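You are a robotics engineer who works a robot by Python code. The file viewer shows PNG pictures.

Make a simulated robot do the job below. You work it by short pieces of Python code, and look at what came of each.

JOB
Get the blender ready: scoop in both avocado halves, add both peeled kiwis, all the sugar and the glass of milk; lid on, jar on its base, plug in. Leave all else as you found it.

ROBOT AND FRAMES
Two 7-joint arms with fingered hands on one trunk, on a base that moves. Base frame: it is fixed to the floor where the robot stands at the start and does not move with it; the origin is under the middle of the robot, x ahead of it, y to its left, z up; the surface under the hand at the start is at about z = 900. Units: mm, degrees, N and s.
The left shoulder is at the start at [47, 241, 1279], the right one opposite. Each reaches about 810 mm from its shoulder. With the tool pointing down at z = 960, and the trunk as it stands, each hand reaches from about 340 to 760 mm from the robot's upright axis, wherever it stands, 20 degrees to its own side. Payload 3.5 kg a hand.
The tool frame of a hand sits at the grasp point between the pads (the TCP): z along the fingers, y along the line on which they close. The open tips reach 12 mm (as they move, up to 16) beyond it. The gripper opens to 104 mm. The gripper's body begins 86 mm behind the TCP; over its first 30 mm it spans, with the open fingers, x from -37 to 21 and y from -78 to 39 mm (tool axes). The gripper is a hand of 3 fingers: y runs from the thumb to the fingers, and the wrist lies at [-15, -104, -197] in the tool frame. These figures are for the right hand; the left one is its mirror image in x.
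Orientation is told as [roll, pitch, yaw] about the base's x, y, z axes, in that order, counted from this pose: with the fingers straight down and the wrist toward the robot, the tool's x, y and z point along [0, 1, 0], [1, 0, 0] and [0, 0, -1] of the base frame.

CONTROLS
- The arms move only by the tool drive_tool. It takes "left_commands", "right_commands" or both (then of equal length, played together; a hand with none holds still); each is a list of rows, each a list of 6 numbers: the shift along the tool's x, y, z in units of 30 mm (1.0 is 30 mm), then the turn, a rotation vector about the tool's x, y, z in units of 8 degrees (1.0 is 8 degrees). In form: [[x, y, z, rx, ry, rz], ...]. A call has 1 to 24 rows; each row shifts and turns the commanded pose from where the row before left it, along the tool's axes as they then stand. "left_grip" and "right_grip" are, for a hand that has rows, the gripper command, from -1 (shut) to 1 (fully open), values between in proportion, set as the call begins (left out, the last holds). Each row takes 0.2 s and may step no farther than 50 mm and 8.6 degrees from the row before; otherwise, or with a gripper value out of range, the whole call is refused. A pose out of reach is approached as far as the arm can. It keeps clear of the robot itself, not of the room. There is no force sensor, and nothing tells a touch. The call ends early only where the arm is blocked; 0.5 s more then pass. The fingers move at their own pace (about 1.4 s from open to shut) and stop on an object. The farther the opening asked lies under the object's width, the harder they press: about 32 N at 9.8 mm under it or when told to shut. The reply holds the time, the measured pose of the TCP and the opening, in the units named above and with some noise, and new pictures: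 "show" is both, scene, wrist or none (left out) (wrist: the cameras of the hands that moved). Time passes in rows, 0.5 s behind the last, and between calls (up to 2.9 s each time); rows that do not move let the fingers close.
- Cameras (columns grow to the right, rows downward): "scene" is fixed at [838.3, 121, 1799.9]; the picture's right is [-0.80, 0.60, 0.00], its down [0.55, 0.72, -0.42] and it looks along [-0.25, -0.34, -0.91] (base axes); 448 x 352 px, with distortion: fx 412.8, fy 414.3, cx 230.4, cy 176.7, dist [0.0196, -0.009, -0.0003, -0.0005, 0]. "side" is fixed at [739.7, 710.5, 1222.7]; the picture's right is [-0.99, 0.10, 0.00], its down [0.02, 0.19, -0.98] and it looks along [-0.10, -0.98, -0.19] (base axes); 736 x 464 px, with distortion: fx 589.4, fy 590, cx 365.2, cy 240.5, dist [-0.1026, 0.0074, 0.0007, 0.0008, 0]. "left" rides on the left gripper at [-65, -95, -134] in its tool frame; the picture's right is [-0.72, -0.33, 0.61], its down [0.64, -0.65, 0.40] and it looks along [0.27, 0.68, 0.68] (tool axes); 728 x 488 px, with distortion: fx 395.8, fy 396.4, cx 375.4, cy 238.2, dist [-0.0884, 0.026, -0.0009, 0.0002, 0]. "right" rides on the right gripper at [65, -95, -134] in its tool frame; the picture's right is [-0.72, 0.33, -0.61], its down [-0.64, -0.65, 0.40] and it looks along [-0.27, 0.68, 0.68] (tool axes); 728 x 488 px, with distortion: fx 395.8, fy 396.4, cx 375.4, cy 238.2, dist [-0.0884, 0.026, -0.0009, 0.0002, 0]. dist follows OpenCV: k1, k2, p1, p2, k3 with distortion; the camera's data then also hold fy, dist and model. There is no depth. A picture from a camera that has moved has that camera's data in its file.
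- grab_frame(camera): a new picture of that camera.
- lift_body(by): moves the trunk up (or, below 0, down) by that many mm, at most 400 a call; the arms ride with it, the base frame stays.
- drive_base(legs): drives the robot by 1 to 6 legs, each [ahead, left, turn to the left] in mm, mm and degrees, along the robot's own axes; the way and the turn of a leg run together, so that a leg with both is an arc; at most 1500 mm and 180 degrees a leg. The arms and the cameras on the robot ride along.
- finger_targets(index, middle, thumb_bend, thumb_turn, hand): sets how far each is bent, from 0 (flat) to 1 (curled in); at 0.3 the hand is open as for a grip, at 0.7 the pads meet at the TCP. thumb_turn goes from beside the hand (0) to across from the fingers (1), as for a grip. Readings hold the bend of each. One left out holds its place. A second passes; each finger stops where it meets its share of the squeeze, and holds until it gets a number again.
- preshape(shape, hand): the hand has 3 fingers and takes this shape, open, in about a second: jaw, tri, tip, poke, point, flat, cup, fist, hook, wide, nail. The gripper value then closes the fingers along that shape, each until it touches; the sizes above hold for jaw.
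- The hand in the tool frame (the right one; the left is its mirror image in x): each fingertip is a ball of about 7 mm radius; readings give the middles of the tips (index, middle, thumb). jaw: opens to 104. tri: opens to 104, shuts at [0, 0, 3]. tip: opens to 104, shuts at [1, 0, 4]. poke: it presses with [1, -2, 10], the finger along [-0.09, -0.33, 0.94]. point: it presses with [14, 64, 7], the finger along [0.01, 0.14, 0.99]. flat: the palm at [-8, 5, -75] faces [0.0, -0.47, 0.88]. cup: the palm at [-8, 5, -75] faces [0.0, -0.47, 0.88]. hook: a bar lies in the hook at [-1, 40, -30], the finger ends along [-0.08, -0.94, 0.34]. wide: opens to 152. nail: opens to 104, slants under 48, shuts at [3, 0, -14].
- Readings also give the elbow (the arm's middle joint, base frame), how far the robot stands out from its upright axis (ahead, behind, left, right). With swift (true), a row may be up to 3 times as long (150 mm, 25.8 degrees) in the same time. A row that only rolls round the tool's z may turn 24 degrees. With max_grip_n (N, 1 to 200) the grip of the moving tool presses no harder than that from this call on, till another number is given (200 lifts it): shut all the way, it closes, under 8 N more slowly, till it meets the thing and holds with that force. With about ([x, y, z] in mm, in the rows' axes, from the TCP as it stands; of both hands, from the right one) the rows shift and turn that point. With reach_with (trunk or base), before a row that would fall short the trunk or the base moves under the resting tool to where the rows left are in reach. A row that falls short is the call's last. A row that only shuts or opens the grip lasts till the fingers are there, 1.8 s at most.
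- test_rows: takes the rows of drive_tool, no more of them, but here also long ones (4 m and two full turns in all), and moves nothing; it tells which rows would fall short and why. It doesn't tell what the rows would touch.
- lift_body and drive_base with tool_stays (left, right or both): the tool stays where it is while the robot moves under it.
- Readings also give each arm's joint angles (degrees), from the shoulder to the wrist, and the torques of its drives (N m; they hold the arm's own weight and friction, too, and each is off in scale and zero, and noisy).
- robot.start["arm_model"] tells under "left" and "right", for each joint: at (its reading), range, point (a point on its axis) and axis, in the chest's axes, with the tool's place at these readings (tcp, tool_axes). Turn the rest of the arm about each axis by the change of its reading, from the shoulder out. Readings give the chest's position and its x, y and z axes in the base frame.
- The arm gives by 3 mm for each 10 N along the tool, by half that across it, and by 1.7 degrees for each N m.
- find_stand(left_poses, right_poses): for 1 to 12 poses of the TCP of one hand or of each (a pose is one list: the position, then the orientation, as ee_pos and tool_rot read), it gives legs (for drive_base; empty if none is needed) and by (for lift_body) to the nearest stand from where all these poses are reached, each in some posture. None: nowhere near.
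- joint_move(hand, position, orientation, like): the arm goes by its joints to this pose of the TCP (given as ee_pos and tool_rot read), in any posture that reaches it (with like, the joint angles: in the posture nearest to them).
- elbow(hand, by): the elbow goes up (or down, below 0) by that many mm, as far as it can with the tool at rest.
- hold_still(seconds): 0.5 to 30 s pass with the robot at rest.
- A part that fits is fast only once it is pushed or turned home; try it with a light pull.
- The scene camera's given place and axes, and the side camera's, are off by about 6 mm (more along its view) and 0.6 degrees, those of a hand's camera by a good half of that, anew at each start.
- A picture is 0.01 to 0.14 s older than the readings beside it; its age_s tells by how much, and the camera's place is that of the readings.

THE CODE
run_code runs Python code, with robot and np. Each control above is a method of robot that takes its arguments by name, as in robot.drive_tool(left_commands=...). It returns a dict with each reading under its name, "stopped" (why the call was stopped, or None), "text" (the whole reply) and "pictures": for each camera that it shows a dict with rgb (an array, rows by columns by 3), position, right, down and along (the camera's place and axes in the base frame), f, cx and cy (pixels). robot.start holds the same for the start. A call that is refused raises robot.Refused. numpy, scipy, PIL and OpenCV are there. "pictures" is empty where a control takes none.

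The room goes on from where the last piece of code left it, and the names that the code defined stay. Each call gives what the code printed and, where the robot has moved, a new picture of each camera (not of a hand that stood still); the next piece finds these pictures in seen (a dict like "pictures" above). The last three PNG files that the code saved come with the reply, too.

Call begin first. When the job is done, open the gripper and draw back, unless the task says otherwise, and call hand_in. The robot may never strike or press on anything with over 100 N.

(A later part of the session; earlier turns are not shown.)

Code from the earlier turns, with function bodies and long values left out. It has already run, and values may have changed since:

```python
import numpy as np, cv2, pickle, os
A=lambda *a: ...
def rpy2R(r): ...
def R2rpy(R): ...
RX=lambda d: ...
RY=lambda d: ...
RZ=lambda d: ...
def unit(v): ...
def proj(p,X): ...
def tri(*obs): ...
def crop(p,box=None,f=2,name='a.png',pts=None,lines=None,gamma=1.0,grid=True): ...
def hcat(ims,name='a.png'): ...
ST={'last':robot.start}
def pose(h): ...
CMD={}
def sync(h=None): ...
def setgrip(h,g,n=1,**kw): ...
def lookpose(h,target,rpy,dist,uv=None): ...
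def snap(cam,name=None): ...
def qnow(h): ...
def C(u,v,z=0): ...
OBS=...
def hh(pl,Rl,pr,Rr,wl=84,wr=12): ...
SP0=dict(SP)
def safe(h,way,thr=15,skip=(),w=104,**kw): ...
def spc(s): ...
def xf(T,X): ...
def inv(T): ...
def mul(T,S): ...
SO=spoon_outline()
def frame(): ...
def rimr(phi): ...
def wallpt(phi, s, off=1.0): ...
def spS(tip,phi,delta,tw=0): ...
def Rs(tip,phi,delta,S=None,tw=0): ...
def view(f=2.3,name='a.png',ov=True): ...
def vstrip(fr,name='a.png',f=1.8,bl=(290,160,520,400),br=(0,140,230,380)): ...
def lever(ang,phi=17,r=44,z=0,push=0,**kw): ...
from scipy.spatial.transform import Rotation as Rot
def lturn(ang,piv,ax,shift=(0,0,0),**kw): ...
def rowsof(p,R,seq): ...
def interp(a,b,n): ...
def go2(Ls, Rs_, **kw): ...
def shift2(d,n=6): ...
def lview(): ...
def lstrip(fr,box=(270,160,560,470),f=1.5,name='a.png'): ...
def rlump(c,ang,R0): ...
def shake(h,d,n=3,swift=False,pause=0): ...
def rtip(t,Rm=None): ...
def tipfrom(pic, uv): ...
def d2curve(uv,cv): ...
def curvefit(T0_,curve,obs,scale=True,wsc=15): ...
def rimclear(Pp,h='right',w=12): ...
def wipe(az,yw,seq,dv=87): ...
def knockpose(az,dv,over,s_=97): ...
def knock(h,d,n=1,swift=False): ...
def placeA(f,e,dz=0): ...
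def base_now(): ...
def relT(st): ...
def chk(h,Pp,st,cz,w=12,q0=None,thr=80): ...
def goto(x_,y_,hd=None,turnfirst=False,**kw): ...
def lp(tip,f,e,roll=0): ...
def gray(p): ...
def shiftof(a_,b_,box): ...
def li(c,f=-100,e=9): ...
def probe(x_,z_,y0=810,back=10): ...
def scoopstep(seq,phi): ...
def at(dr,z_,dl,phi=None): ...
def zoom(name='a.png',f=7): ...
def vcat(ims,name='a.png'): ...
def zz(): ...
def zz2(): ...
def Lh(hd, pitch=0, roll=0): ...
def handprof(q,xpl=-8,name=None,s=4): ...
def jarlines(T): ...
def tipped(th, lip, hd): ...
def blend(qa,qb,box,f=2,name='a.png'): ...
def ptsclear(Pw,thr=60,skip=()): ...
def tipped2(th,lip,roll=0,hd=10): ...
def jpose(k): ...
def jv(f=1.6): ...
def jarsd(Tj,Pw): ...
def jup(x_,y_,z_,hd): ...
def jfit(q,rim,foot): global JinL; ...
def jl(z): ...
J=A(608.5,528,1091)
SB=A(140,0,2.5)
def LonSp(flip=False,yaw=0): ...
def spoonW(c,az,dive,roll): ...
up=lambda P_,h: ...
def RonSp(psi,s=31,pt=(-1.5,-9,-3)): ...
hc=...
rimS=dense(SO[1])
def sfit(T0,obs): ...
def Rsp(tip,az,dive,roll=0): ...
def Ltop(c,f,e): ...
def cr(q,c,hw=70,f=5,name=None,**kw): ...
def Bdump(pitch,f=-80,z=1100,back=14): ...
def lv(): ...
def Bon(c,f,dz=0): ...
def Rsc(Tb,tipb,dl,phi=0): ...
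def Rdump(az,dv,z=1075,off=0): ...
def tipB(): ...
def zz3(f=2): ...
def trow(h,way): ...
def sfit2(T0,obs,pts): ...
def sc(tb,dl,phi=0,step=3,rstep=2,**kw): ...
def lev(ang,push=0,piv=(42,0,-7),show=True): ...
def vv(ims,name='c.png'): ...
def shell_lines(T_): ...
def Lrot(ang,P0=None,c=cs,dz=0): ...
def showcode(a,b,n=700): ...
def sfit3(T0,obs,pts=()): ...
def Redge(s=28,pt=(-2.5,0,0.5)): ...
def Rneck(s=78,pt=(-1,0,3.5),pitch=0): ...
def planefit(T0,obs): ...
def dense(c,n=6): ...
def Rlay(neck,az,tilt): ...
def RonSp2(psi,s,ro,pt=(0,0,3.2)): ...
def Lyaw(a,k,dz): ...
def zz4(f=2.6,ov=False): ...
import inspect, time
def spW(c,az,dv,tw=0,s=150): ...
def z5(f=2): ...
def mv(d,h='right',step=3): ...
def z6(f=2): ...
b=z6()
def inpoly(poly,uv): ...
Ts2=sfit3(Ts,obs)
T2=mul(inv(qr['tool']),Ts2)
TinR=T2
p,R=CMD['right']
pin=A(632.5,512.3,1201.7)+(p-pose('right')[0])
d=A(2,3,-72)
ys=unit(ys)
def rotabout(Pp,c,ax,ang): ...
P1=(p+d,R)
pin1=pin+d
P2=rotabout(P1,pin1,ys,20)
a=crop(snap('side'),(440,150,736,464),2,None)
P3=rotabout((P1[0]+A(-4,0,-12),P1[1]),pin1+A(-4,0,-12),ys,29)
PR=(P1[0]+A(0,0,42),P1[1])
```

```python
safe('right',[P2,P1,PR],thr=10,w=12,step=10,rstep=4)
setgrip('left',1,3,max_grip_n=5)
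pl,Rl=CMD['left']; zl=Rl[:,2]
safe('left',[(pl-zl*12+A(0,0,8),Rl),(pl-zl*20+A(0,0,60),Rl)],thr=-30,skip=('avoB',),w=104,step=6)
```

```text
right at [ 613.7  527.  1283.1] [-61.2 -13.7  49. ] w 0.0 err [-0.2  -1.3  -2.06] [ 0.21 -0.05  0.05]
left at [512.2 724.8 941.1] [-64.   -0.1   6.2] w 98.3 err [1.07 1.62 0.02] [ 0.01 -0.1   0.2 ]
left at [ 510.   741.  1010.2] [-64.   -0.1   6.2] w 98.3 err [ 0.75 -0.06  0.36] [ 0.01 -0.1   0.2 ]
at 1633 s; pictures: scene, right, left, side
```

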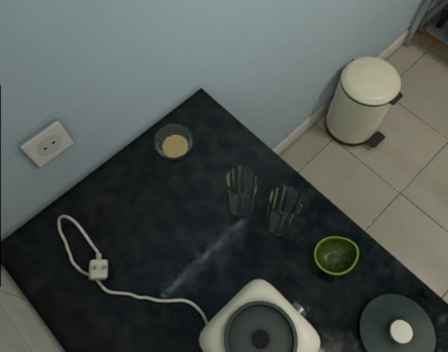

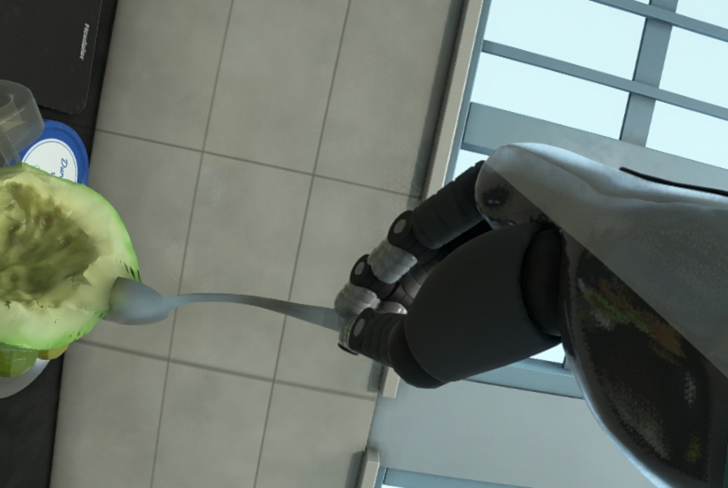

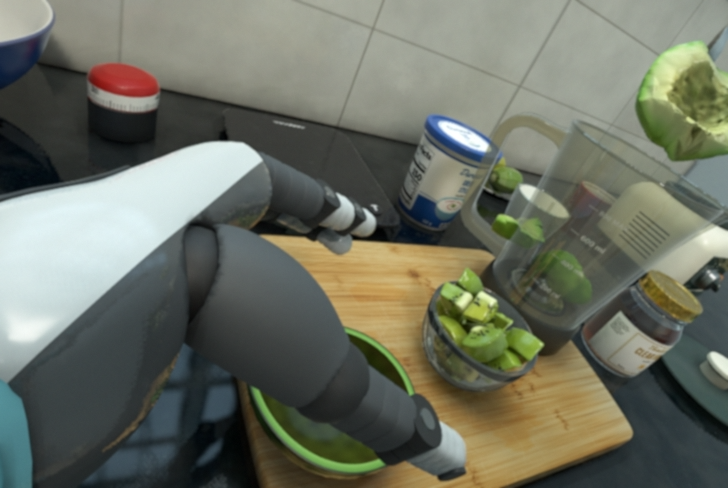

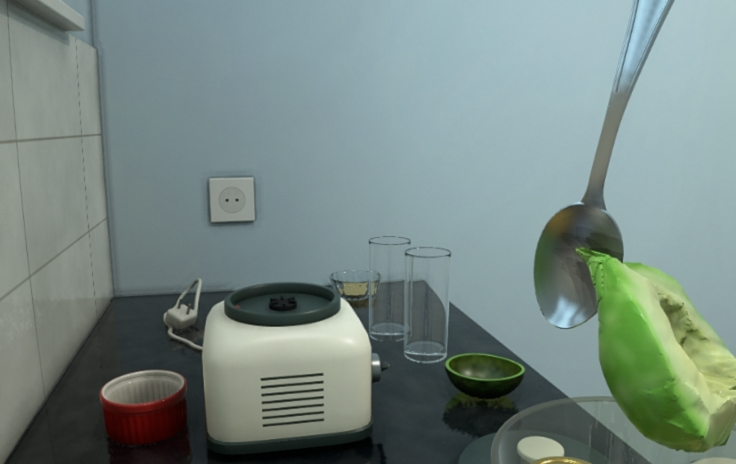

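```python
Rg=rpy2R([-75,0,0])
safe('left',[(A(540,740,1130),Rl),(A(598,630,1145),Rg)],thr=15,w=104,step=15)
ql=snap('left'); qr=snap('right'); qs=snap('side')
```

```text
left at [ 598.9  631.  1144.7] [-74.6  -0.2   0. ] w 98.3 err [ 0.9  1.  -0.3] [ 0.4 -0.2  0. ]
at 1637 s; pictures: scene, left, side
```

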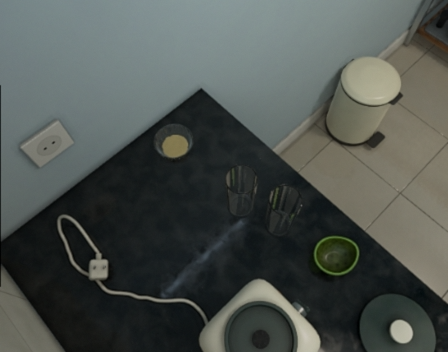

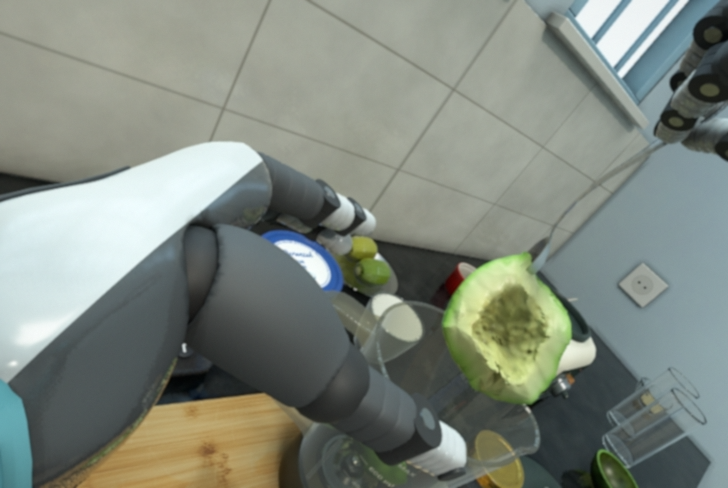

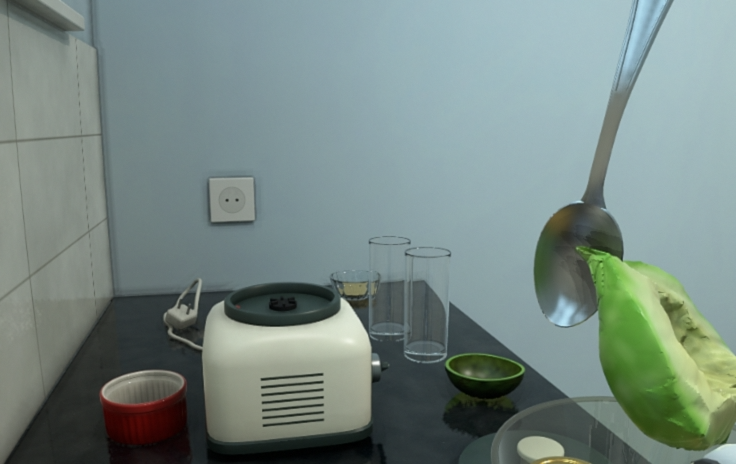

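```python
ol=[(528,253),(500,258),(475,270),(455,292),(443,320),(447,345),(470,380),(485,398),(530,405),(552,385),(570,335),(568,310),(545,280)]
os_=[(578,248),(625,263),(660,268),(690,295),(720,340),(760,370),(750,420),(725,445),(690,450),(650,440),(620,410),(600,360),(596,290)]
orr=[(-120,200),(-60,150),(0,165),(20,165),(60,180),(95,190),(125,225),(140,270),(138,285),(120,300),(100,320),(60,342),(25,348),(0,347),(-60,340),(-120,300)]
g=np.mgrid[540:680:3,460:600:3,1070:1200:3].reshape(3,-1).T.astype(float)
m=inpoly(os_,proj(qs,g))&inpoly(orr,proj(qr,g))&inpoly(ol,proj(ql,g)); h_=g[m]; c_=h_.mean(0); print(len(h_),h_.min(0),h_.max(0),c_.round())
w_,v_=np.linalg.eigh(np.cov((h_-c_).T)); print(np.sqrt(w_*5).round(),v_.T.round(2))
for z in (1110,1122,1134,1146,1158):
    s_=h_[np.abs(h_[:,2]-z)<2]
    print(z,[(y,s_[np.abs(s_[:,1]-y)<2][:,0].min(),s_[np.abs(s_[:,1]-y)<2][:,0].max()) for y in (508,520,532,544,556) if (np.abs(s_[:,1]-y)<2).any()])
print(tri((ql,(510,320)),(qr,(40,245))))
```

```text
6051 [ 573.  487. 1094.] [ 642.  562. 1172.] [ 609.  525. 1134.]
[26. 39. 43.] [[ 0.81 -0.23 -0.53]
 [-0.2   0.74 -0.64]
 [ 0.55  0.63  0.56]]
1110 [(508, np.float64(591.0), np.float64(615.0)), (520, np.float64(591.0), np.float64(618.0)), (532, np.float64(588.0), np.float64(621.0)), (544, np.float64(597.0), np.float64(621.0))]
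1122 [(508, np.float64(582.0), np.float64(621.0)), (520, np.float64(579.0), np.float64(624.0)), (532, np.float64(576.0), np.float64(630.0)), (544, np.float64(582.0), np.float64(633.0)), (556, np.float64(594.0), np.float64(624.0))]
1134 [(508, np.float64(576.0), np.float64(624.0)), (520, np.float64(579.0), np.float64(630.0)), (532, np.float64(582.0), np.float64(636.0)), (544, np.float64(582.0), np.float64(639.0)), (556, np.float64(594.0), np.float64(630.0))]
1146 [(508, np.float64(585.0), np.float64(627.0)), (520, np.float64(588.0), np.float64(633.0)), (532, np.float64(594.0), np.float64(636.0)), (544, np.float64(600.0), np.float64(639.0)), (556, np.float64(603.0), np.float64(630.0))]
1158 [(508, np.float64(597.0), np.float64(630.0)), (520, np.float64(600.0), np.float64(633.0)), (532, np.float64(606.0), np.float64(639.0)), (544, np.float64(612.0), np.float64(636.0)), (556, np.float64(615.0), np.float64(624.0))]
(array([ 607.24,  532.05, 1147.52]), [0.6, 0.6])
at 1637 s; pictures: none, as the robot has not moved
```

```python
safe('left',[(A(612,580,1141),Rg),(A(613,535,1135),Rg)],thr=8,w=104,step=8)
setgrip('left',-1,14,max_grip_n=4); r=ST['last']; print(r['left_gripper_width'],r['left_fingertips'])
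```

```text
left at [ 614.9  535.3 1134.5] [-74.6  -0.2   0. ] w 98.3 err [ 1.9  0.3 -0.5] [ 0.4 -0.2  0. ]
left at [ 615.   535.3 1134.6] [-74.6  -0.2   0.1] w 16.2 err [ 2.   0.3 -0.4] [ 0.4 -0.2  0.1]
16.2 [[-7.5, 47.9, 4.4], [9.4, 3.6, 4.6], [-1.2, -5.0, 2.1]]
at 1646 s; pictures: scene, left, side
```

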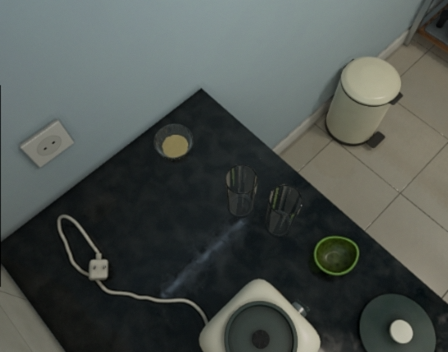

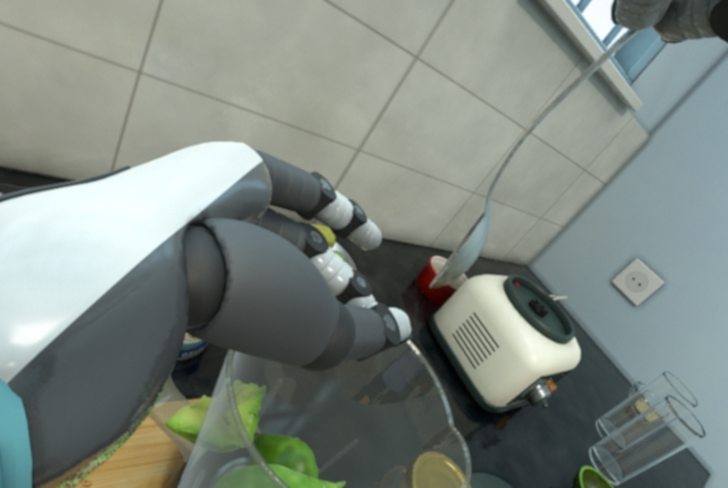

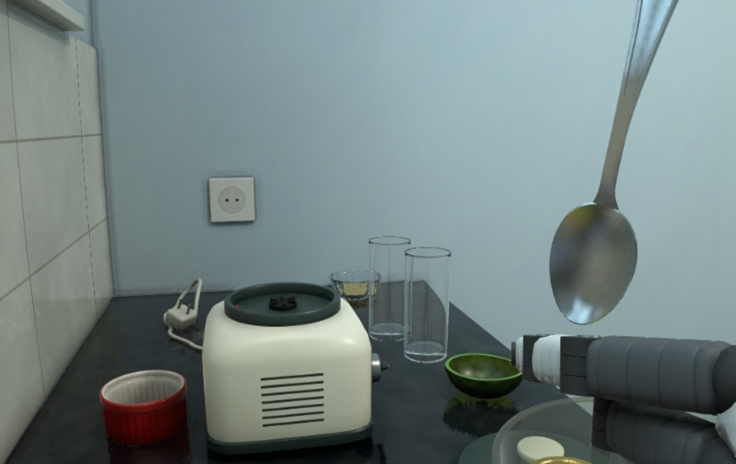

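```python
setgrip('left',1,3,max_grip_n=8)
p,R=CMD['right']; safe('right',[(p+A(-40,-60,50),R)],thr=15,w=12,step=12)
safe('left',[(A(600,640,1170),Rg)],thr=8,w=104,step=15)
Pl=lookpose('left',A(620,540,980),[-40,0,0],230,(520,300)); print(Pl[0],chk('left',Pl,base_now(),1308,w=104), hh(Pl[0],Pl[1],*CMD['right'],104,12))
ql=snap('left'); qr=snap('right')
```

```text
left at [ 615.   535.3 1134.6] [-74.6  -0.2   0.1] w 103.1 err [ 2.   0.3 -0.4] [ 0.4 -0.2  0.1]
right at [ 574.3  467.5 1334.3] [-61.2 -13.7  49. ] w 0.0 err [ 0.4  -0.8  -0.86] [ 0.21 -0.05  0.05]
left at [ 600.8  639.8 1170.2] [-74.6  -0.2   0.1] w 103.1 err [ 0.8 -0.2  0.2] [ 0.4 -0.2  0.1]
[ 616.03  618.76 1008.36] ([100, 7, -145, 61, 162, 5, 25], 6.3, {'yog': (57, 'hand8'), 'kbowl': (11, 'hand11'), 'jar': (29, 'hand11'), 'jarh': (-14, 'hand8')}) (204, 'hand12', 'hand5')
at 1653 s; pictures: scene, right, left, side
```

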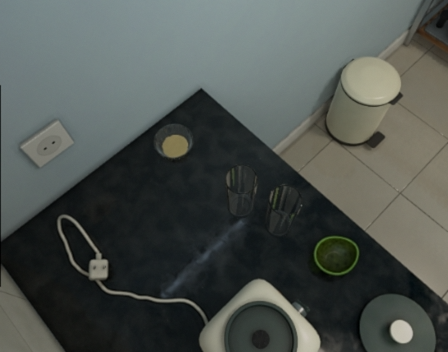

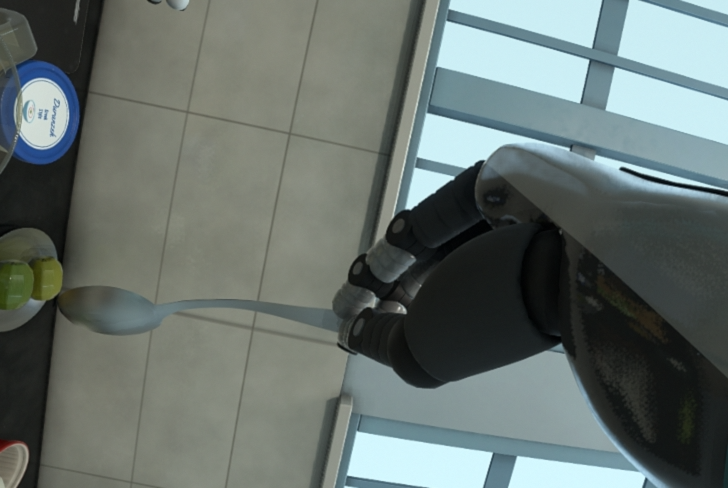

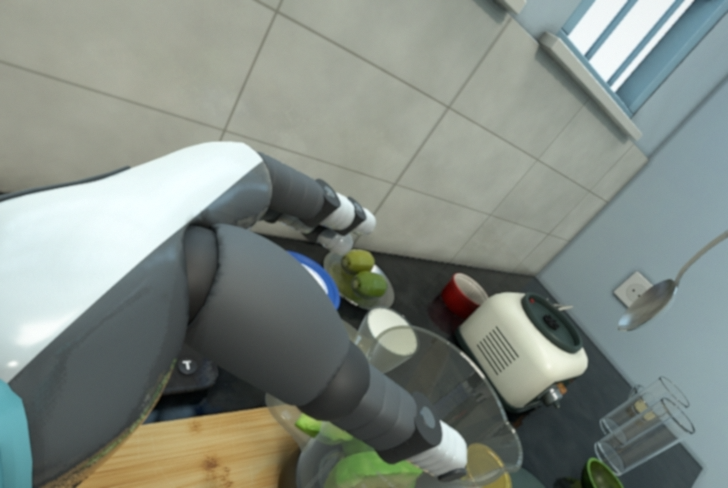

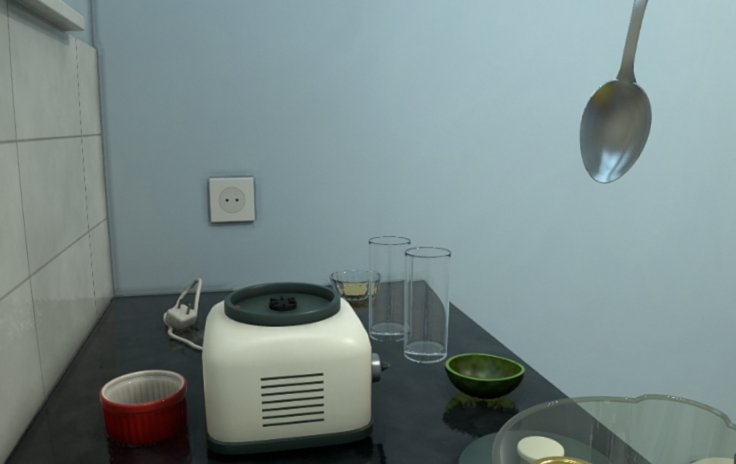

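```python
def findview(h,target,dist,uv,rpys,minclear=25,other=True,w=104):
    out=[]; st_=base_now(); cz_=ST['last']['chest_position'][2] if 'chest_position' in ST['last'] else 1308
    q0=qnow(h)
    for rpy in rpys:
        for d_ in np.atleast_1d(dist):
            Pl=lookpose(h,A(target),list(rpy),d_,uv); q_,e_,cl=chk(h,Pl,st_,cz_,w=w)
            mc=min([v[0] for v in cl.values()]+[80])
            o='right' if h=='left' else 'left'
            hc_=hh(Pl[0],Pl[1],*CMD['right'],w,12)[0] if h=='left' else hh(*CMD['left'],Pl[0],Pl[1],104,w)[0]
            cam=Pl[0]+Pl[1]@A(-65 if h=='left' else 65,-95,-134); v=unit(A(target)-cam)
            if e_<1 and mc>=minclear and hc_>30: out.append((Pl,rpy,d_,q_,mc,round(np.degrees(np.arctan2(v[1],v[0]))),round(np.degrees(np.arcsin(v[2])))))
    for i,o in enumerate(out): print(i,o[0][0].round(),*o[1:])
    return out
print([k for k in ST['last'].keys()])
vs=findview('left',(635,555,985),[260,320],(520,200),[(r_,p_,y_) for r_ in (-60,-35,-10) for p_ in (0,25) for y_ in (-40,-15,10)])
```

```text
['stopped', 'text', 'clock', 'left_ee_pos', 'left_tool_rot', 'left_gripper_width', 'left_shape', 'left_bend', 'left_fingertips', 'left_joint angles', 'left_joint torques', 'left_elbow', 'right_ee_pos', 'right_tool_rot', 'right_gripper_width', 'right_shape', 'right_bend', 'right_fingertips', 'right_joint angles', 'right_joint torques', 'right_elbow', "left joints allow a turn about the tool's z of", 'trunk travel left (down, up)', 'robot x, y, heading', 'stands out', 'chest position', 'chest axes', 'pictures']
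0 [ 589.  721. 1017.] (-60, 25, -15) 320 [77, 27, -92, 43, 141, -48, 16] 60 -77 -35
1 [ 581.  712. 1040.] (-35, 0, -15) 320 [104, 29, -133, 78, 133, -8, 24] 70 -56 -39
2 [ 612.  704. 1074.] (-35, 25, -15) 320 [91, 4, -115, 11, 144, -67, 12] 59 -77 -55
3 [ 551.  680. 1074.] (-35, 25, 10) 320 [119, 16, -145, 81, 131, -21, 76] 55 -52 -55
4 [ 572.  677. 1093.] (-10, 0, -15) 320 [122, 10, -144, 81, 96, -24, 72] 47 -33 -52
5 [ 563.  634. 1046.] (-10, 0, 10) 260 [116, -5, -145, 75, 85, -40, 112] 37 -8 -52
6 [ 526.  639. 1093.] (-10, 0, 10) 320 [128, -4, -145, 88, 88, -40, 117] 44 -8 -52
7 [ 580.  649. 1123.] (-10, 25, 10) 320 [112, -6, -145, 36, 144, -63, 52] 43 -34 -74
at 1653 s; pictures: none, as the robot has not moved
```

```python
def czn(): return ST['last']['chest position'][2]
safe('left',[(A(595,715,1120),vs[2][0][1]),vs[2][0]],thr=15,w=104,step=20); v1=snap('left')
safe('left',[vs[0][0]],thr=15,w=104,step=20); v2=snap('left')
hcat([crop(v1,(400,60,680,330),2.8,None,gamma=.8),crop(v2,(400,60,680,330),2.8,None,gamma=.8)],'c.png')
```

```text
left at [ 611.1  705.9 1082.7] [-34.9  24.8 -14.9] w 103.1 err [-0.86  1.83  8.28] [ 0.04 -0.22  0.06]
left at [ 587.   722.8 1025.6] [-59.8  24.7 -14.9] w 103.1 err [-1.74  1.69  8.75] [ 0.1  -0.34  0.02]
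at 1657 s; pictures: scene, left, side, c.png
```

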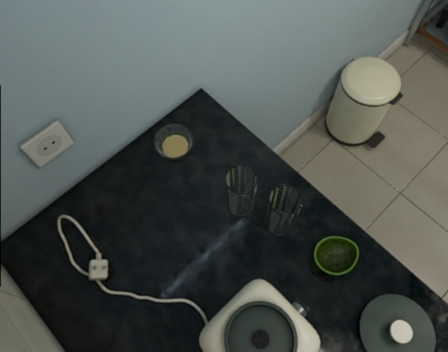

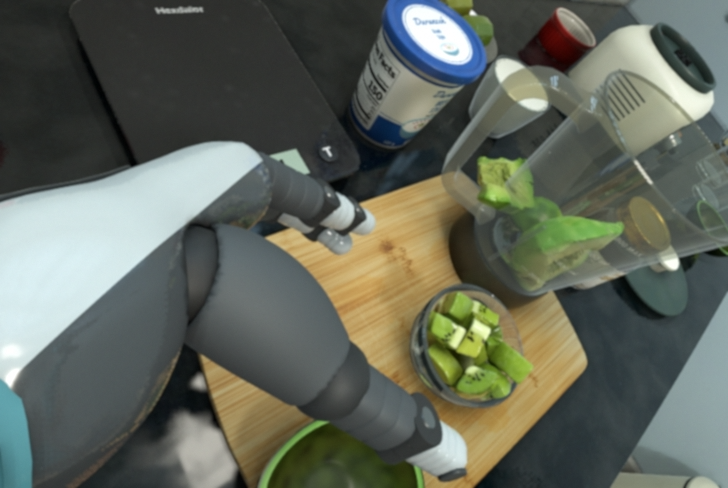

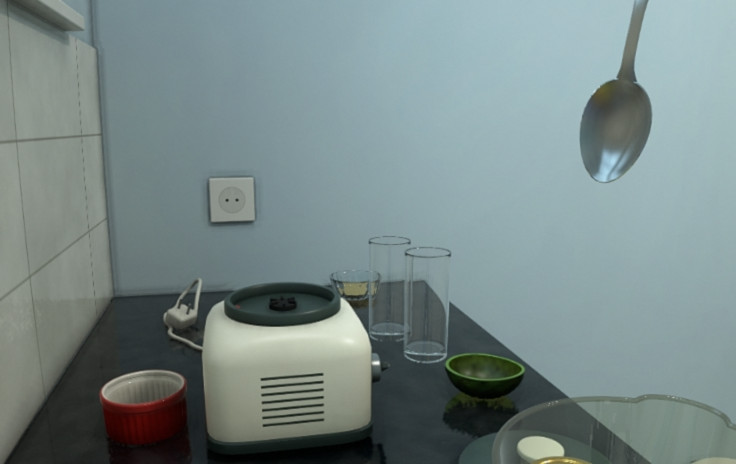

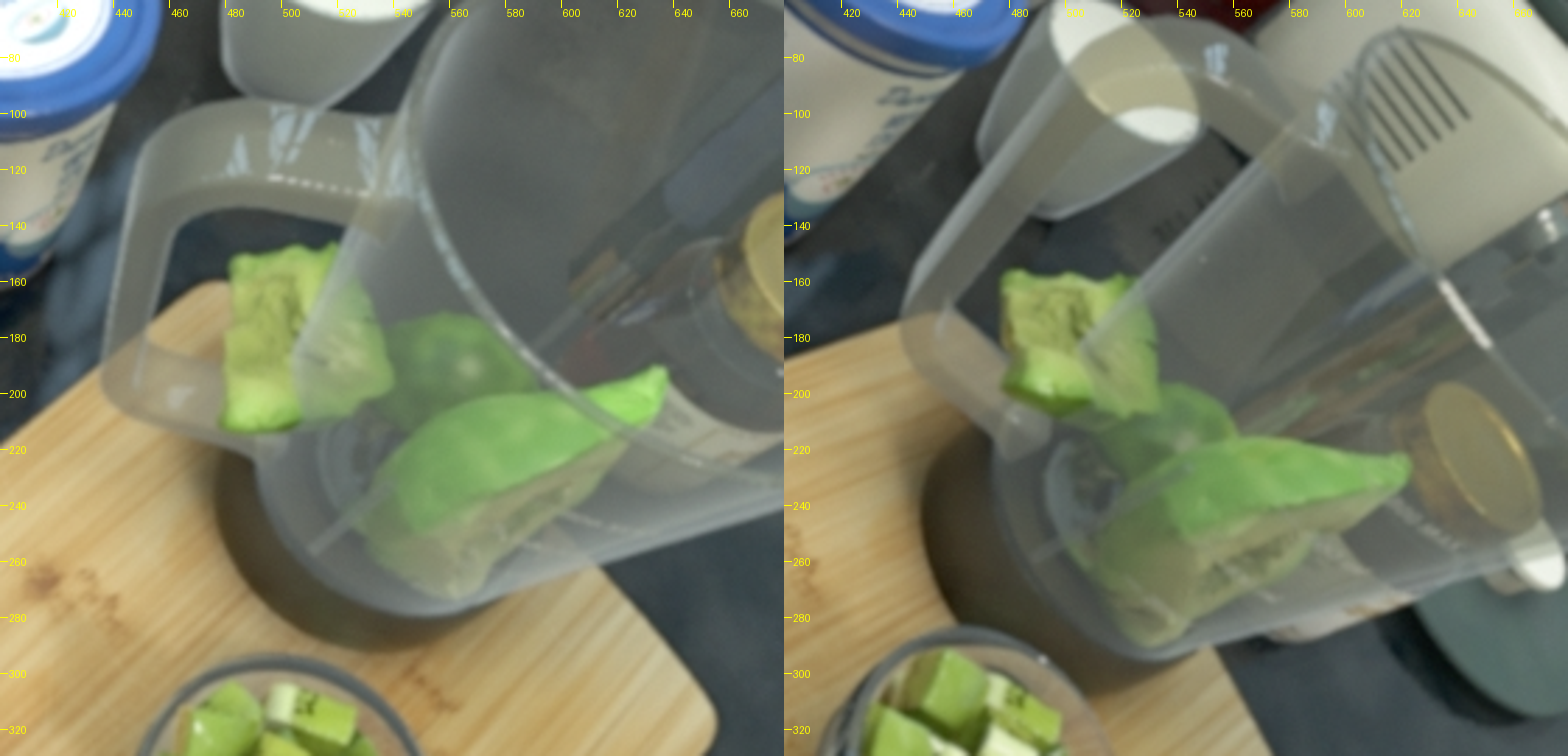

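```python
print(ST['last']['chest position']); sync('left') if False else None
for a_,b_ in [((483,152),(479,158)),((479,211),(478,197)),((539,198),(533,205)),((519,148),(518,160)),((505,213),(508,203)),((504,188),(506,184)),((636,192),(622,224))]:
    q_,e_=tri((v1,a_),(v2,b_)); d_=q_[:2]-A(J[0],J[1]); print(q_.round(),e_,'r',np.hypot(*d_).round(),'az',np.degrees(np.arctan2(d_[1],d_[0])).round())
import linecache
def src(name):
    for k in sorted([k for k in linecache.cache if k.startswith('code')],key=lambda s:int(s[4:]) if s[4:].isdigit() else 0,reverse=True):
        L=linecache.cache[k][2]
        for i,l in enumerate(L):
            if l.startswith('def %s('%name):
                j=i+1
                while j<len(L) and (L[j].startswith(' ') or not L[j].strip()): j+=1
                print(''.join(L[i:j])); return
    print(name,'not found')
for n in ['jarlines','jfit','Lh','jup','sync','trim','go','gow','lift','goto','jm','setgrip','shape','ft','armsph','clear']: src(n)
```

```text
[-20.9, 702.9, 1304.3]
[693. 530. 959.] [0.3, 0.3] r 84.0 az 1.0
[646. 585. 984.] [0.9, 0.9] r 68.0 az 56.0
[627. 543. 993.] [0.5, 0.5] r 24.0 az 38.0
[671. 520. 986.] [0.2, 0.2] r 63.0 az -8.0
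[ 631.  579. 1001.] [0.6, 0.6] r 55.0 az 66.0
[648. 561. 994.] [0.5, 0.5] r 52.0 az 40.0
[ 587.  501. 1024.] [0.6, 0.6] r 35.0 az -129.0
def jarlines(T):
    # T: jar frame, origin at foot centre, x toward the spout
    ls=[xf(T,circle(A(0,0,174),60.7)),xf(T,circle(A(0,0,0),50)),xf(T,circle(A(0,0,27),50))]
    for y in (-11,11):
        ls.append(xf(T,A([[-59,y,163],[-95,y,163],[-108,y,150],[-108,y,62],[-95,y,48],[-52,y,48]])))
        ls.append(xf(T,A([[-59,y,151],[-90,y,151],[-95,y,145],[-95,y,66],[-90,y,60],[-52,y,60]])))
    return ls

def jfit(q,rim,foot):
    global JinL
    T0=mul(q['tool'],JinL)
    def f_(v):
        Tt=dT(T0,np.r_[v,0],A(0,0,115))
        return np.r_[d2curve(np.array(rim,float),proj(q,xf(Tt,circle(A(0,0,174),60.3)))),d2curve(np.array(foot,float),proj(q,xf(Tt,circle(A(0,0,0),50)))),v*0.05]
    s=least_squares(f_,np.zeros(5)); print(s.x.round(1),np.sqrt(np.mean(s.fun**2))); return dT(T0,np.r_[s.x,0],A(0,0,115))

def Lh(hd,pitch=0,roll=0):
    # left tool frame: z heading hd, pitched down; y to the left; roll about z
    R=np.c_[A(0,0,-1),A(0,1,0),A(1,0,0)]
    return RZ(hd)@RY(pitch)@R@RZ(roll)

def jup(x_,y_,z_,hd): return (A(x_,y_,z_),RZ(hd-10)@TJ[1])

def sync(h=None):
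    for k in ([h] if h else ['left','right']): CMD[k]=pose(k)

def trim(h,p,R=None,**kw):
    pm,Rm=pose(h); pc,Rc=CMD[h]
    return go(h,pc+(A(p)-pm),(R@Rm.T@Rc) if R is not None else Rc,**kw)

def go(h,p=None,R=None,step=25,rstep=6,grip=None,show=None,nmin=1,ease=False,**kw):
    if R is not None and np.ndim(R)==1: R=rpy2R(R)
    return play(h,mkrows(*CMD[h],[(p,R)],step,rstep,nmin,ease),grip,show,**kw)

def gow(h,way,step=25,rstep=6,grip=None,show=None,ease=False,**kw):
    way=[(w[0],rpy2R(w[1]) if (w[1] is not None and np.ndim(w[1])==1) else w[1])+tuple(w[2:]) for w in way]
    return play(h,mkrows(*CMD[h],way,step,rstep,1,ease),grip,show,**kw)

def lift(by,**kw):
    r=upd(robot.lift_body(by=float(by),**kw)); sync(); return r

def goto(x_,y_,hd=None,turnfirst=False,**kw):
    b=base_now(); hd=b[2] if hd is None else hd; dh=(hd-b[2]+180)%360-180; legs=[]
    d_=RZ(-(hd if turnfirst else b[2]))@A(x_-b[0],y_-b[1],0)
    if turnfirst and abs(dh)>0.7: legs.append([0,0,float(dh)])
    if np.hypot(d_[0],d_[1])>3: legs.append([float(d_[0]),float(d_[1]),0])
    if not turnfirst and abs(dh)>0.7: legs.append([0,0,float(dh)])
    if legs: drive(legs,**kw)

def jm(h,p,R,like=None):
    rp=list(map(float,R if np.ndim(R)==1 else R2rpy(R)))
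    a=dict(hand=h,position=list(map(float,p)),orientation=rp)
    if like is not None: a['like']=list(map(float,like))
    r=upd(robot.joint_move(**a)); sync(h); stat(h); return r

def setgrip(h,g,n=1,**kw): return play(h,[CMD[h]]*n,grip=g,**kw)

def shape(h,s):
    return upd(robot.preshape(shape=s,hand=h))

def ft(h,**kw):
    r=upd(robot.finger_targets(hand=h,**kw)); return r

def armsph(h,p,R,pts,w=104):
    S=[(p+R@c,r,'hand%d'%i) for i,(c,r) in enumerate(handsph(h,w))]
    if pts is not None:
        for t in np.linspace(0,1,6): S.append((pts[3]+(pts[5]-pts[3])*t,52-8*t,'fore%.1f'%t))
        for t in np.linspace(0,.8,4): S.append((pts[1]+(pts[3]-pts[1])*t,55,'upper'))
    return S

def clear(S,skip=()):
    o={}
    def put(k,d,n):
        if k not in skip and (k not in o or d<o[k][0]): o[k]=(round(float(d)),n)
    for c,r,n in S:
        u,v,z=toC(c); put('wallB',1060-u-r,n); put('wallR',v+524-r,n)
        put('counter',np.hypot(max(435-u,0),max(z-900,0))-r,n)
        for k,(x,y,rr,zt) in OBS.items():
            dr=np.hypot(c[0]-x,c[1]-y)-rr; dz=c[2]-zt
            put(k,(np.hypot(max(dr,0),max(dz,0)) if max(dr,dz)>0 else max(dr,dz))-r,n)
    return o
at 1657 s; pictures: none, as the robot has not moved
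```

```python
sync()
for n in ['LonSp','RonSp2','Rsp','Rneck','handsph','chest_at','lookpose']: src(n)
print(SP0, SO.shape, SO.min(0),SO.max(0)); print(OBS); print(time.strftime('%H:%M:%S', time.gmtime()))
import re
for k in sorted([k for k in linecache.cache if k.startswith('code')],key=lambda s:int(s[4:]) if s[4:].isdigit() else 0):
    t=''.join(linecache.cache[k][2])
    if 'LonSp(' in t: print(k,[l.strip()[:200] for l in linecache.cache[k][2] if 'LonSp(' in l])
```

```text
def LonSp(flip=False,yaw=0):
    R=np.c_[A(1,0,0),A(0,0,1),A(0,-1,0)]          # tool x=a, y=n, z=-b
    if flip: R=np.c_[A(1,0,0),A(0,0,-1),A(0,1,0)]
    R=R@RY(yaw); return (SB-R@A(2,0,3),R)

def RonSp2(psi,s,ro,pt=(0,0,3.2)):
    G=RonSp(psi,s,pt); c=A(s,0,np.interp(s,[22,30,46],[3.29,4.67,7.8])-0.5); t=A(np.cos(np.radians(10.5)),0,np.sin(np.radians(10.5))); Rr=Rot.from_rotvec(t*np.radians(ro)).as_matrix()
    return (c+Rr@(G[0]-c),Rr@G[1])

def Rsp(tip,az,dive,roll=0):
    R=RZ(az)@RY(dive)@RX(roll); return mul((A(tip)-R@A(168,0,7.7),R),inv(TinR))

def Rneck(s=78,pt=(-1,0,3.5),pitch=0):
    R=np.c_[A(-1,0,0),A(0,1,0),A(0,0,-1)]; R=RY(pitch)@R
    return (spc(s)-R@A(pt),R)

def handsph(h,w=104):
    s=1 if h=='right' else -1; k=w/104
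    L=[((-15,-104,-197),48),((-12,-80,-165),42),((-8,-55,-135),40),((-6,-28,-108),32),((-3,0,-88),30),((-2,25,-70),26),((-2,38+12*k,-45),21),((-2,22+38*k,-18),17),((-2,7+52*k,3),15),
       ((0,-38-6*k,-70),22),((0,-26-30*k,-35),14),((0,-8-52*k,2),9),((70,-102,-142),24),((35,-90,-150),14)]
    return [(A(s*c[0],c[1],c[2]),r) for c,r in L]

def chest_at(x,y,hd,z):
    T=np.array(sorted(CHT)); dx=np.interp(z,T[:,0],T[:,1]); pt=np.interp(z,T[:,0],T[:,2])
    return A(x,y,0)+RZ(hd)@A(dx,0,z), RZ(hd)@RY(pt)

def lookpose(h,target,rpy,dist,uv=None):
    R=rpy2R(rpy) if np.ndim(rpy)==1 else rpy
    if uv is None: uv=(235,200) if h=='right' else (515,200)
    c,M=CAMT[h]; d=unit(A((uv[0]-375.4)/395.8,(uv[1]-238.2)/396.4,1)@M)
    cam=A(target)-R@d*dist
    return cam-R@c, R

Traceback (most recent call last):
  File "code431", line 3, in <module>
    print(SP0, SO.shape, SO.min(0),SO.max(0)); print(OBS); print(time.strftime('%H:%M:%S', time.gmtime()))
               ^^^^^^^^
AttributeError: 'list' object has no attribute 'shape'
at 1657 s; pictures: none, as the robot has not moved
```

```python
print(SP0, SB); print(OBS)
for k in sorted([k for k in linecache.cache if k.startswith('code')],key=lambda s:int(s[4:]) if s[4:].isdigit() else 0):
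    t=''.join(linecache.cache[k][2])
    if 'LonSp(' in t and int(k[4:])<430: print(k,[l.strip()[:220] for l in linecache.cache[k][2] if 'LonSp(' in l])
```

```text
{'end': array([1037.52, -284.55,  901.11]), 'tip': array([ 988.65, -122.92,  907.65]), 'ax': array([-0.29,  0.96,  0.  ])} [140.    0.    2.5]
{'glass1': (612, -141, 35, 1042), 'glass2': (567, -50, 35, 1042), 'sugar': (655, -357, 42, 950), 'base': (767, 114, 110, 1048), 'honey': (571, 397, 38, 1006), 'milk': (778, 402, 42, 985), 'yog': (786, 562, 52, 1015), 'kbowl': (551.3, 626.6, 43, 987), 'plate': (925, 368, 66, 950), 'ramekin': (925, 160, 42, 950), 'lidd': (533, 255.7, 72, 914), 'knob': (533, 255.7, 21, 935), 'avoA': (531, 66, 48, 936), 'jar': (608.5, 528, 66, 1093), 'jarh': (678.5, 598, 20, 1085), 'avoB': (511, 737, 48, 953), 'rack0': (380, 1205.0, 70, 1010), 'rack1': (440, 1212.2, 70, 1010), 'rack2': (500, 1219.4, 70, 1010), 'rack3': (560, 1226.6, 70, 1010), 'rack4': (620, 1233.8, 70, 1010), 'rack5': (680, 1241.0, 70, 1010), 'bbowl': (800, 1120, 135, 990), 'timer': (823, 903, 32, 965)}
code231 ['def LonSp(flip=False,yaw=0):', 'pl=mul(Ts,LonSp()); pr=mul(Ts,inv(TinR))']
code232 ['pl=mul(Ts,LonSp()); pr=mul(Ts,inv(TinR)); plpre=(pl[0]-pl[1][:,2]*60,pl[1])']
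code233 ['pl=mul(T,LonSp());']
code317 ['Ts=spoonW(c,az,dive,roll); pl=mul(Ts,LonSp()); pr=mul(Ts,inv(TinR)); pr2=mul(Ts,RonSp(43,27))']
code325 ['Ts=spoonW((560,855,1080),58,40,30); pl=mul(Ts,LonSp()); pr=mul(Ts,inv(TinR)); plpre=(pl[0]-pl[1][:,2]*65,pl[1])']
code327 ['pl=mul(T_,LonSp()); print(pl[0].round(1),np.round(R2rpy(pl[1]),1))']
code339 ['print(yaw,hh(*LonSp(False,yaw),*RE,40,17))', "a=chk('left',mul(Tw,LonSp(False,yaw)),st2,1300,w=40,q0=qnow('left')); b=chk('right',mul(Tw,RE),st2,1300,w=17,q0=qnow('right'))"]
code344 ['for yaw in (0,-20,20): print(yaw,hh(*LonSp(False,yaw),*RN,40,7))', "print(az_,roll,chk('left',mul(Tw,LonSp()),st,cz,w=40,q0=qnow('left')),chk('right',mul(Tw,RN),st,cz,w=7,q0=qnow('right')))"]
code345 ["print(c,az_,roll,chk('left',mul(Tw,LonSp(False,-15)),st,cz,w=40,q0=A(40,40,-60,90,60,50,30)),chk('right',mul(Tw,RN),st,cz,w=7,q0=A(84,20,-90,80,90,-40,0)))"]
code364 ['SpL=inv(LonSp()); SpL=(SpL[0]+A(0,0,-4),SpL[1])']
at 1657 s; pictures: none, as the robot has not moved
```

```python
TS0=(A(1037.5,-284.6,901.1),RZ(106.8))
def LW(s=138,z=11,tilt=0): return (A(s,0,z),np.c_[A(1,0,0),A(0,-1,0),A(0,0,-1)]@RX(tilt))
Pl=mul(TS0,LW()); print(Pl[0],R2rpy(Pl[1]))
for tilt in (0,15,-15):
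  Pl=mul(TS0,LW(tilt=tilt)); print('tilt',tilt,np.round(R2rpy(Pl[1])))
  for (u_,v_,hd_) in [(165,-200,-20),(165,-200,-35),(165,-200,-50),(165,-130,-35),(165,-130,-55),(165,-240,-20)]:
    b_=C(u_,v_,0)
    print(u_,v_,hd_,b_[:2].round(),chk('left',Pl,(b_[0],b_[1],hd_),1258,w=50,q0=A(75,27,-85,60,30,-60,60),thr=60))
```

```text
[ 997.61 -152.49  912.1 ] [ 0.   0.  16.8]
tilt 0 [ 0.  0. 17.]
165 -200 -20 [ 188. -179.] ([79, 4, -107, 4, 77, -47, 53], 54.0, {'wallB': (24, 'hand6'), 'counter': (-6, 'hand8')})
165 -200 -35 [ 188. -179.] ([74, 36, -75, 40, 43, -60, 67], 0.0, {'wallB': (24, 'hand6'), 'counter': (-6, 'hand8')})
165 -200 -50 [ 188. -179.] ([65, 67, -75, 66, 47, -62, 80], 0.1, {'wallB': (24, 'hand6'), 'counter': (-6, 'hand8')})
165 -130 -35 [ 179. -109.] ([80, 14, -103, 4, 74, -50, 57], 17.5, {'wallB': (24, 'hand6'), 'counter': (-6, 'hand8')})
165 -130 -55 [ 179. -109.] ([65, 64, -74, 61, 46, -64, 81], 0.1, {'wallB': (24, 'hand6'), 'counter': (-6, 'hand8')})
165 -240 -20 [ 192. -219.] ([80, 7, -109, 4, 82, -46, 49], 35.1, {'wallB': (24, 'hand6'), 'counter': (-6, 'hand8')})
tilt 15 [-0. 15. 17.]
165 -200 -20 [ 188. -179.] ([81, 6, -88, 4, 72, -59, 42], 89.6, {'wallB': (14, 'hand6'), 'counter': (-14, 'hand8')})
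165 -200 -35 [ 188. -179.] ([81, 25, -91, 9, 80, -59, 41], 26.7, {'wallB': (14, 'hand6'), 'counter': (-14, 'hand8')})
165 -200 -50 [ 188. -179.] ([69, 60, -71, 44, 66, -65, 55], 0.0, {'wallB': (14, 'hand6'), 'counter': (-14, 'hand8')})
165 -130 -35 [ 179. -109.] ([81, 17, -85, 4, 71, -60, 45], 56.1, {'wallB': (14, 'hand6'), 'counter': (-14, 'hand8')})
165 -130 -55 [ 179. -109.] ([71, 56, -70, 37, 64, -66, 56], 0.1, {'wallB': (14, 'hand6'), 'counter': (-14, 'hand8')})
165 -240 -20 [ 192. -219.] ([81, 9, -88, 4, 74, -58, 38], 75.1, {'wallB': (14, 'hand6'), 'counter': (-14, 'hand8')})
tilt -15 [  0. -15.  17.]
165 -200 -20 [ 188. -179.] ([78, 1, -129, 4, 75, -39, 74], 20.4, {'wallB': (37, 'hand6'), 'counter': (-7, 'hand11'), 'glass1': (36, 'fore0.4'), 'glass2': (53, 'fore0.2')})
165 -200 -35 [ 188. -179.] ([69, 41, -79, 57, 22, -63, 88], 0.0, {'wallB': (37, 'hand6'), 'counter': (-7, 'hand11'), 'base': (55, 'fore0.2')})
165 -200 -50 [ 188. -179.] ([61, 69, -79, 77, 26, -65, 100], 0.1, {'wallB': (37, 'hand6'), 'counter': (-7, 'hand11')})
165 -130 -35 [ 179. -109.] ([73, 25, -79, 35, 22, -59, 85], 0.0, {'wallB': (37, 'hand6'), 'counter': (-7, 'hand11')})
165 -130 -55 [ 179. -109.] ([62, 66, -78, 72, 27, -68, 100], 0.0, {'wallB': (37, 'hand6'), 'counter': (-7, 'hand11'), 'base': (59, 'fore0.4')})
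165 -240 -20 [ 192. -219.] ([75, 14, -80, 26, 24, -49, 76], 0.0, {'wallB': (37, 'hand6'), 'counter': (-7, 'hand11'), 'glass1': (53, 'fore0.2')})
at 1657 s; pictures: none, as the robot has not moved
```

```python
qs=snap('side'); qr=snap('right'); Ts=mul(qr['tool'],TinR)
hcat([crop(qs,(540,0,720,200),4,None,lines=[xf(Ts,rimS),xf(Ts,hc)]),crop(qr,(40,220,380,420),2.6,None,lines=[xf(Ts,rimS),xf(Ts,hc)])],'c.png')
```

```text
at 1657 s; pictures: c.png
```

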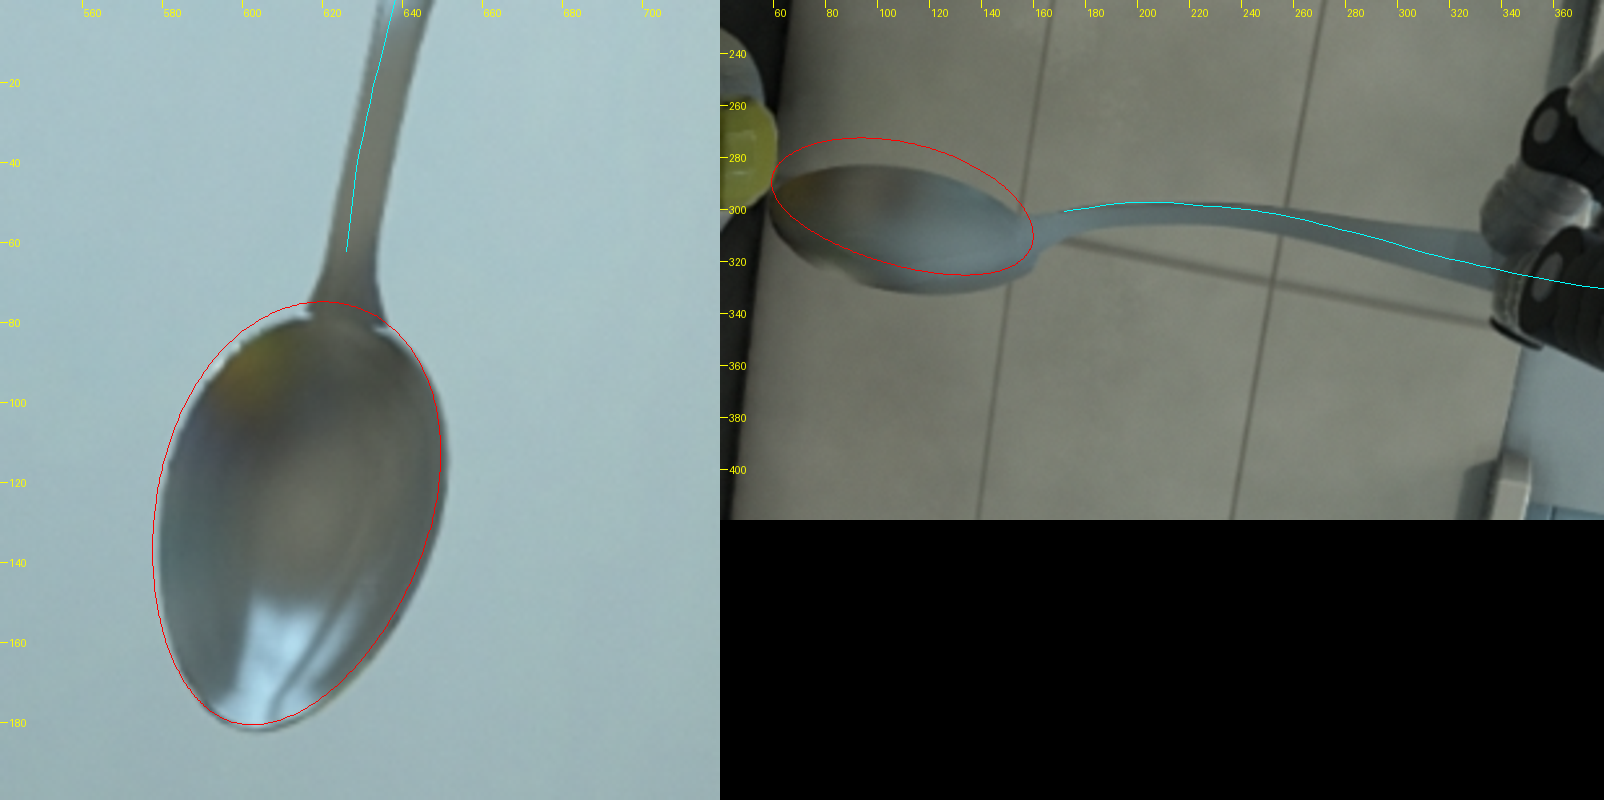

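```python
obs=[(qs,rimS,[(579,135),(583,112),(594,91),(610,81),(640,86),(649,102),(651,120),(645,148),(632,168),(615,180),(603,182),(590,176),(581,158)]),
     (qs,hc,[(627,62),(631,40),(636,20),(640,2)]),
     (qr,rimS,[(59,295),(66,287),(80,284),(100,283),(120,286),(140,293),(153,302)]),
     (qr,hc,[(180,304),(215,302),(250,304),(290,311),(325,317)])]
Ts2=sfit3(Ts,obs); T2=mul(inv(qr['tool']),Ts2); print(T2[0].round(1),T2[1].round(2),'tip tool',xf(T2,A(168,0,7.7)).round(1),'s25',xf(T2,spc(25)).round(1)); TinR=T2
def Rlay(roll,az=106.8,dive=0,zs=915,c=(1013,-203)):
    R=RZ(az)@RY(dive)@RX(roll); o=A(c[0],c[1],0)-R@A(84,0,8); o[2]=zs-(R@spc(25))[2]
    return mul((o,R),inv(TinR))
for roll in (45,58,70):
  for stn in [(188,-125,48),(188,-125,25),(175,-30,25),(175,-30,0),(195,-200,50)]:
    Pr=Rlay(roll); print(roll,stn,np.round(R2rpy(Pr[1])),Pr[0].round(),chk('right',Pr,stn,1258,w=12,q0=A(70,20,-85,60,0,-60,30),thr=40))
```

```text
[-0.5 -0.1 -1.6 -3.   2.1  2. ] 1.55
[-15.6   1.9 -12.8] [[ 0.71  0.68  0.17]
 [-0.3   0.08  0.95]
 [ 0.63 -0.73  0.26]] tip tool [[105.7 -41.6  95.2]] s25 [[ 2.9 -2.1  4. ]]
45 (188, -125, 48) [ 61. -47.  -9.] [1028. -265.  916.] ([-40, 46, 23, 69, -84, -13, 170], 319.8, {'wallR': (-85, 'fore1.0'), 'counter': (-48, 'hand0')})
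45 (188, -125, 25) [ 61. -47.  -9.] [1028. -265.  916.] ([46, 30, -13, 19, -18, 52, 86], 71.5, {'wallR': (-46, 'hand0'), 'counter': (-48, 'hand0'), 'sugar': (4, 'fore0.6')})
45 (175, -30, 25) [ 61. -47.  -9.] [1028. -265.  916.] ([44, 39, -19, 21, -13, 56, 94], 106.5, {'wallR': (-46, 'hand0'), 'counter': (-48, 'hand0'), 'sugar': (11, 'fore0.6')})
45 (175, -30, 0) [ 61. -47.  -9.] [1028. -265.  916.] ([74, 12, -116, 10, 62, 52, 82], 179.5, {'wallR': (-46, 'hand0'), 'counter': (-48, 'hand0')})
45 (195, -200, 50) [ 61. -47.  -9.] [1028. -265.  916.] ([-26, 35, 32, 71, -100, -3, 170], 277.3, {'wallR': (-95, 'fore1.0'), 'counter': (-48, 'hand0')})
58 (188, -125, 48) [ 54. -35.  -5.] [1028. -266.  916.] ([31, 51, 13, 5, -30, 59, 97], 9.0, {'wallR': (-46, 'hand0'), 'counter': (-6, 'hand0')})
58 (188, -125, 25) [ 54. -35.  -5.] [1028. -266.  916.] ([59, 33, -62, 7, 13, 47, 95], 44.6, {'wallR': (-46, 'hand0'), 'counter': (-6, 'hand0')})
58 (175, -30, 25) [ 54. -35.  -5.] [1028. -266.  916.] ([53, 45, -52, 19, 1, 47, 103], 77.6, {'wallR': (-46, 'hand0'), 'counter': (-6, 'hand0')})
58 (175, -30, 0) [ 54. -35.  -5.] [1028. -266.  916.] ([75, 7, -140, 4, 75, 51, 100], 199.6, {'wallR': (-46, 'hand0'), 'counter': (-6, 'hand0')})
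58 (195, -200, 50) [ 54. -35.  -5.] [1028. -266.  916.] ([18, 36, 45, 41, -65, 44, 115], 0.0, {'wallR': (-46, 'hand0'), 'counter': (-6, 'hand0'), 'sugar': (6, 'fore0.4')})
70 (188, -125, 48) [ 49. -24.  -2.] [1028. -266.  916.] ([18, 49, 31, 30, -62, 45, 127], 0.0, {'wallB': (31, 'hand6'), 'wallR': (-44, 'hand0'), 'counter': (0, 'hand11')})
70 (188, -125, 25) [ 49. -24.  -2.] [1028. -266.  916.] ([68, 32, -133, 7, 68, 44, 108], 49.7, {'wallB': (31, 'hand6'), 'wallR': (-44, 'hand0'), 'counter': (0, 'hand11')})
70 (175, -30, 25) [ 49. -24.  -2.] [1028. -266.  916.] ([71, 44, -130, 19, 65, 50, 104], 86.9, {'wallB': (31, 'hand6'), 'wallR': (-44, 'hand0'), 'counter': (0, 'hand11')})
70 (175, -30, 0) [ 49. -24.  -2.] [1028. -266.  916.] ([67, 4, -5, 8, 106, -45, -61], 199.1, {'wallB': (31, 'hand6'), 'wallR': (-44, 'hand0'), 'counter': (0, 'hand11')})
70 (195, -200, 50) [ 49. -24.  -2.] [1028. -266.  916.] ([9, 43, 29, 50, -67, 32, 141], 0.0, {'wallB': (31, 'hand6'), 'wallR': (-44, 'hand0'), 'counter': (0, 'hand11'), 'sugar': (36, 'fore0.4')})
at 1657 s; pictures: none, as the robot has not moved
```

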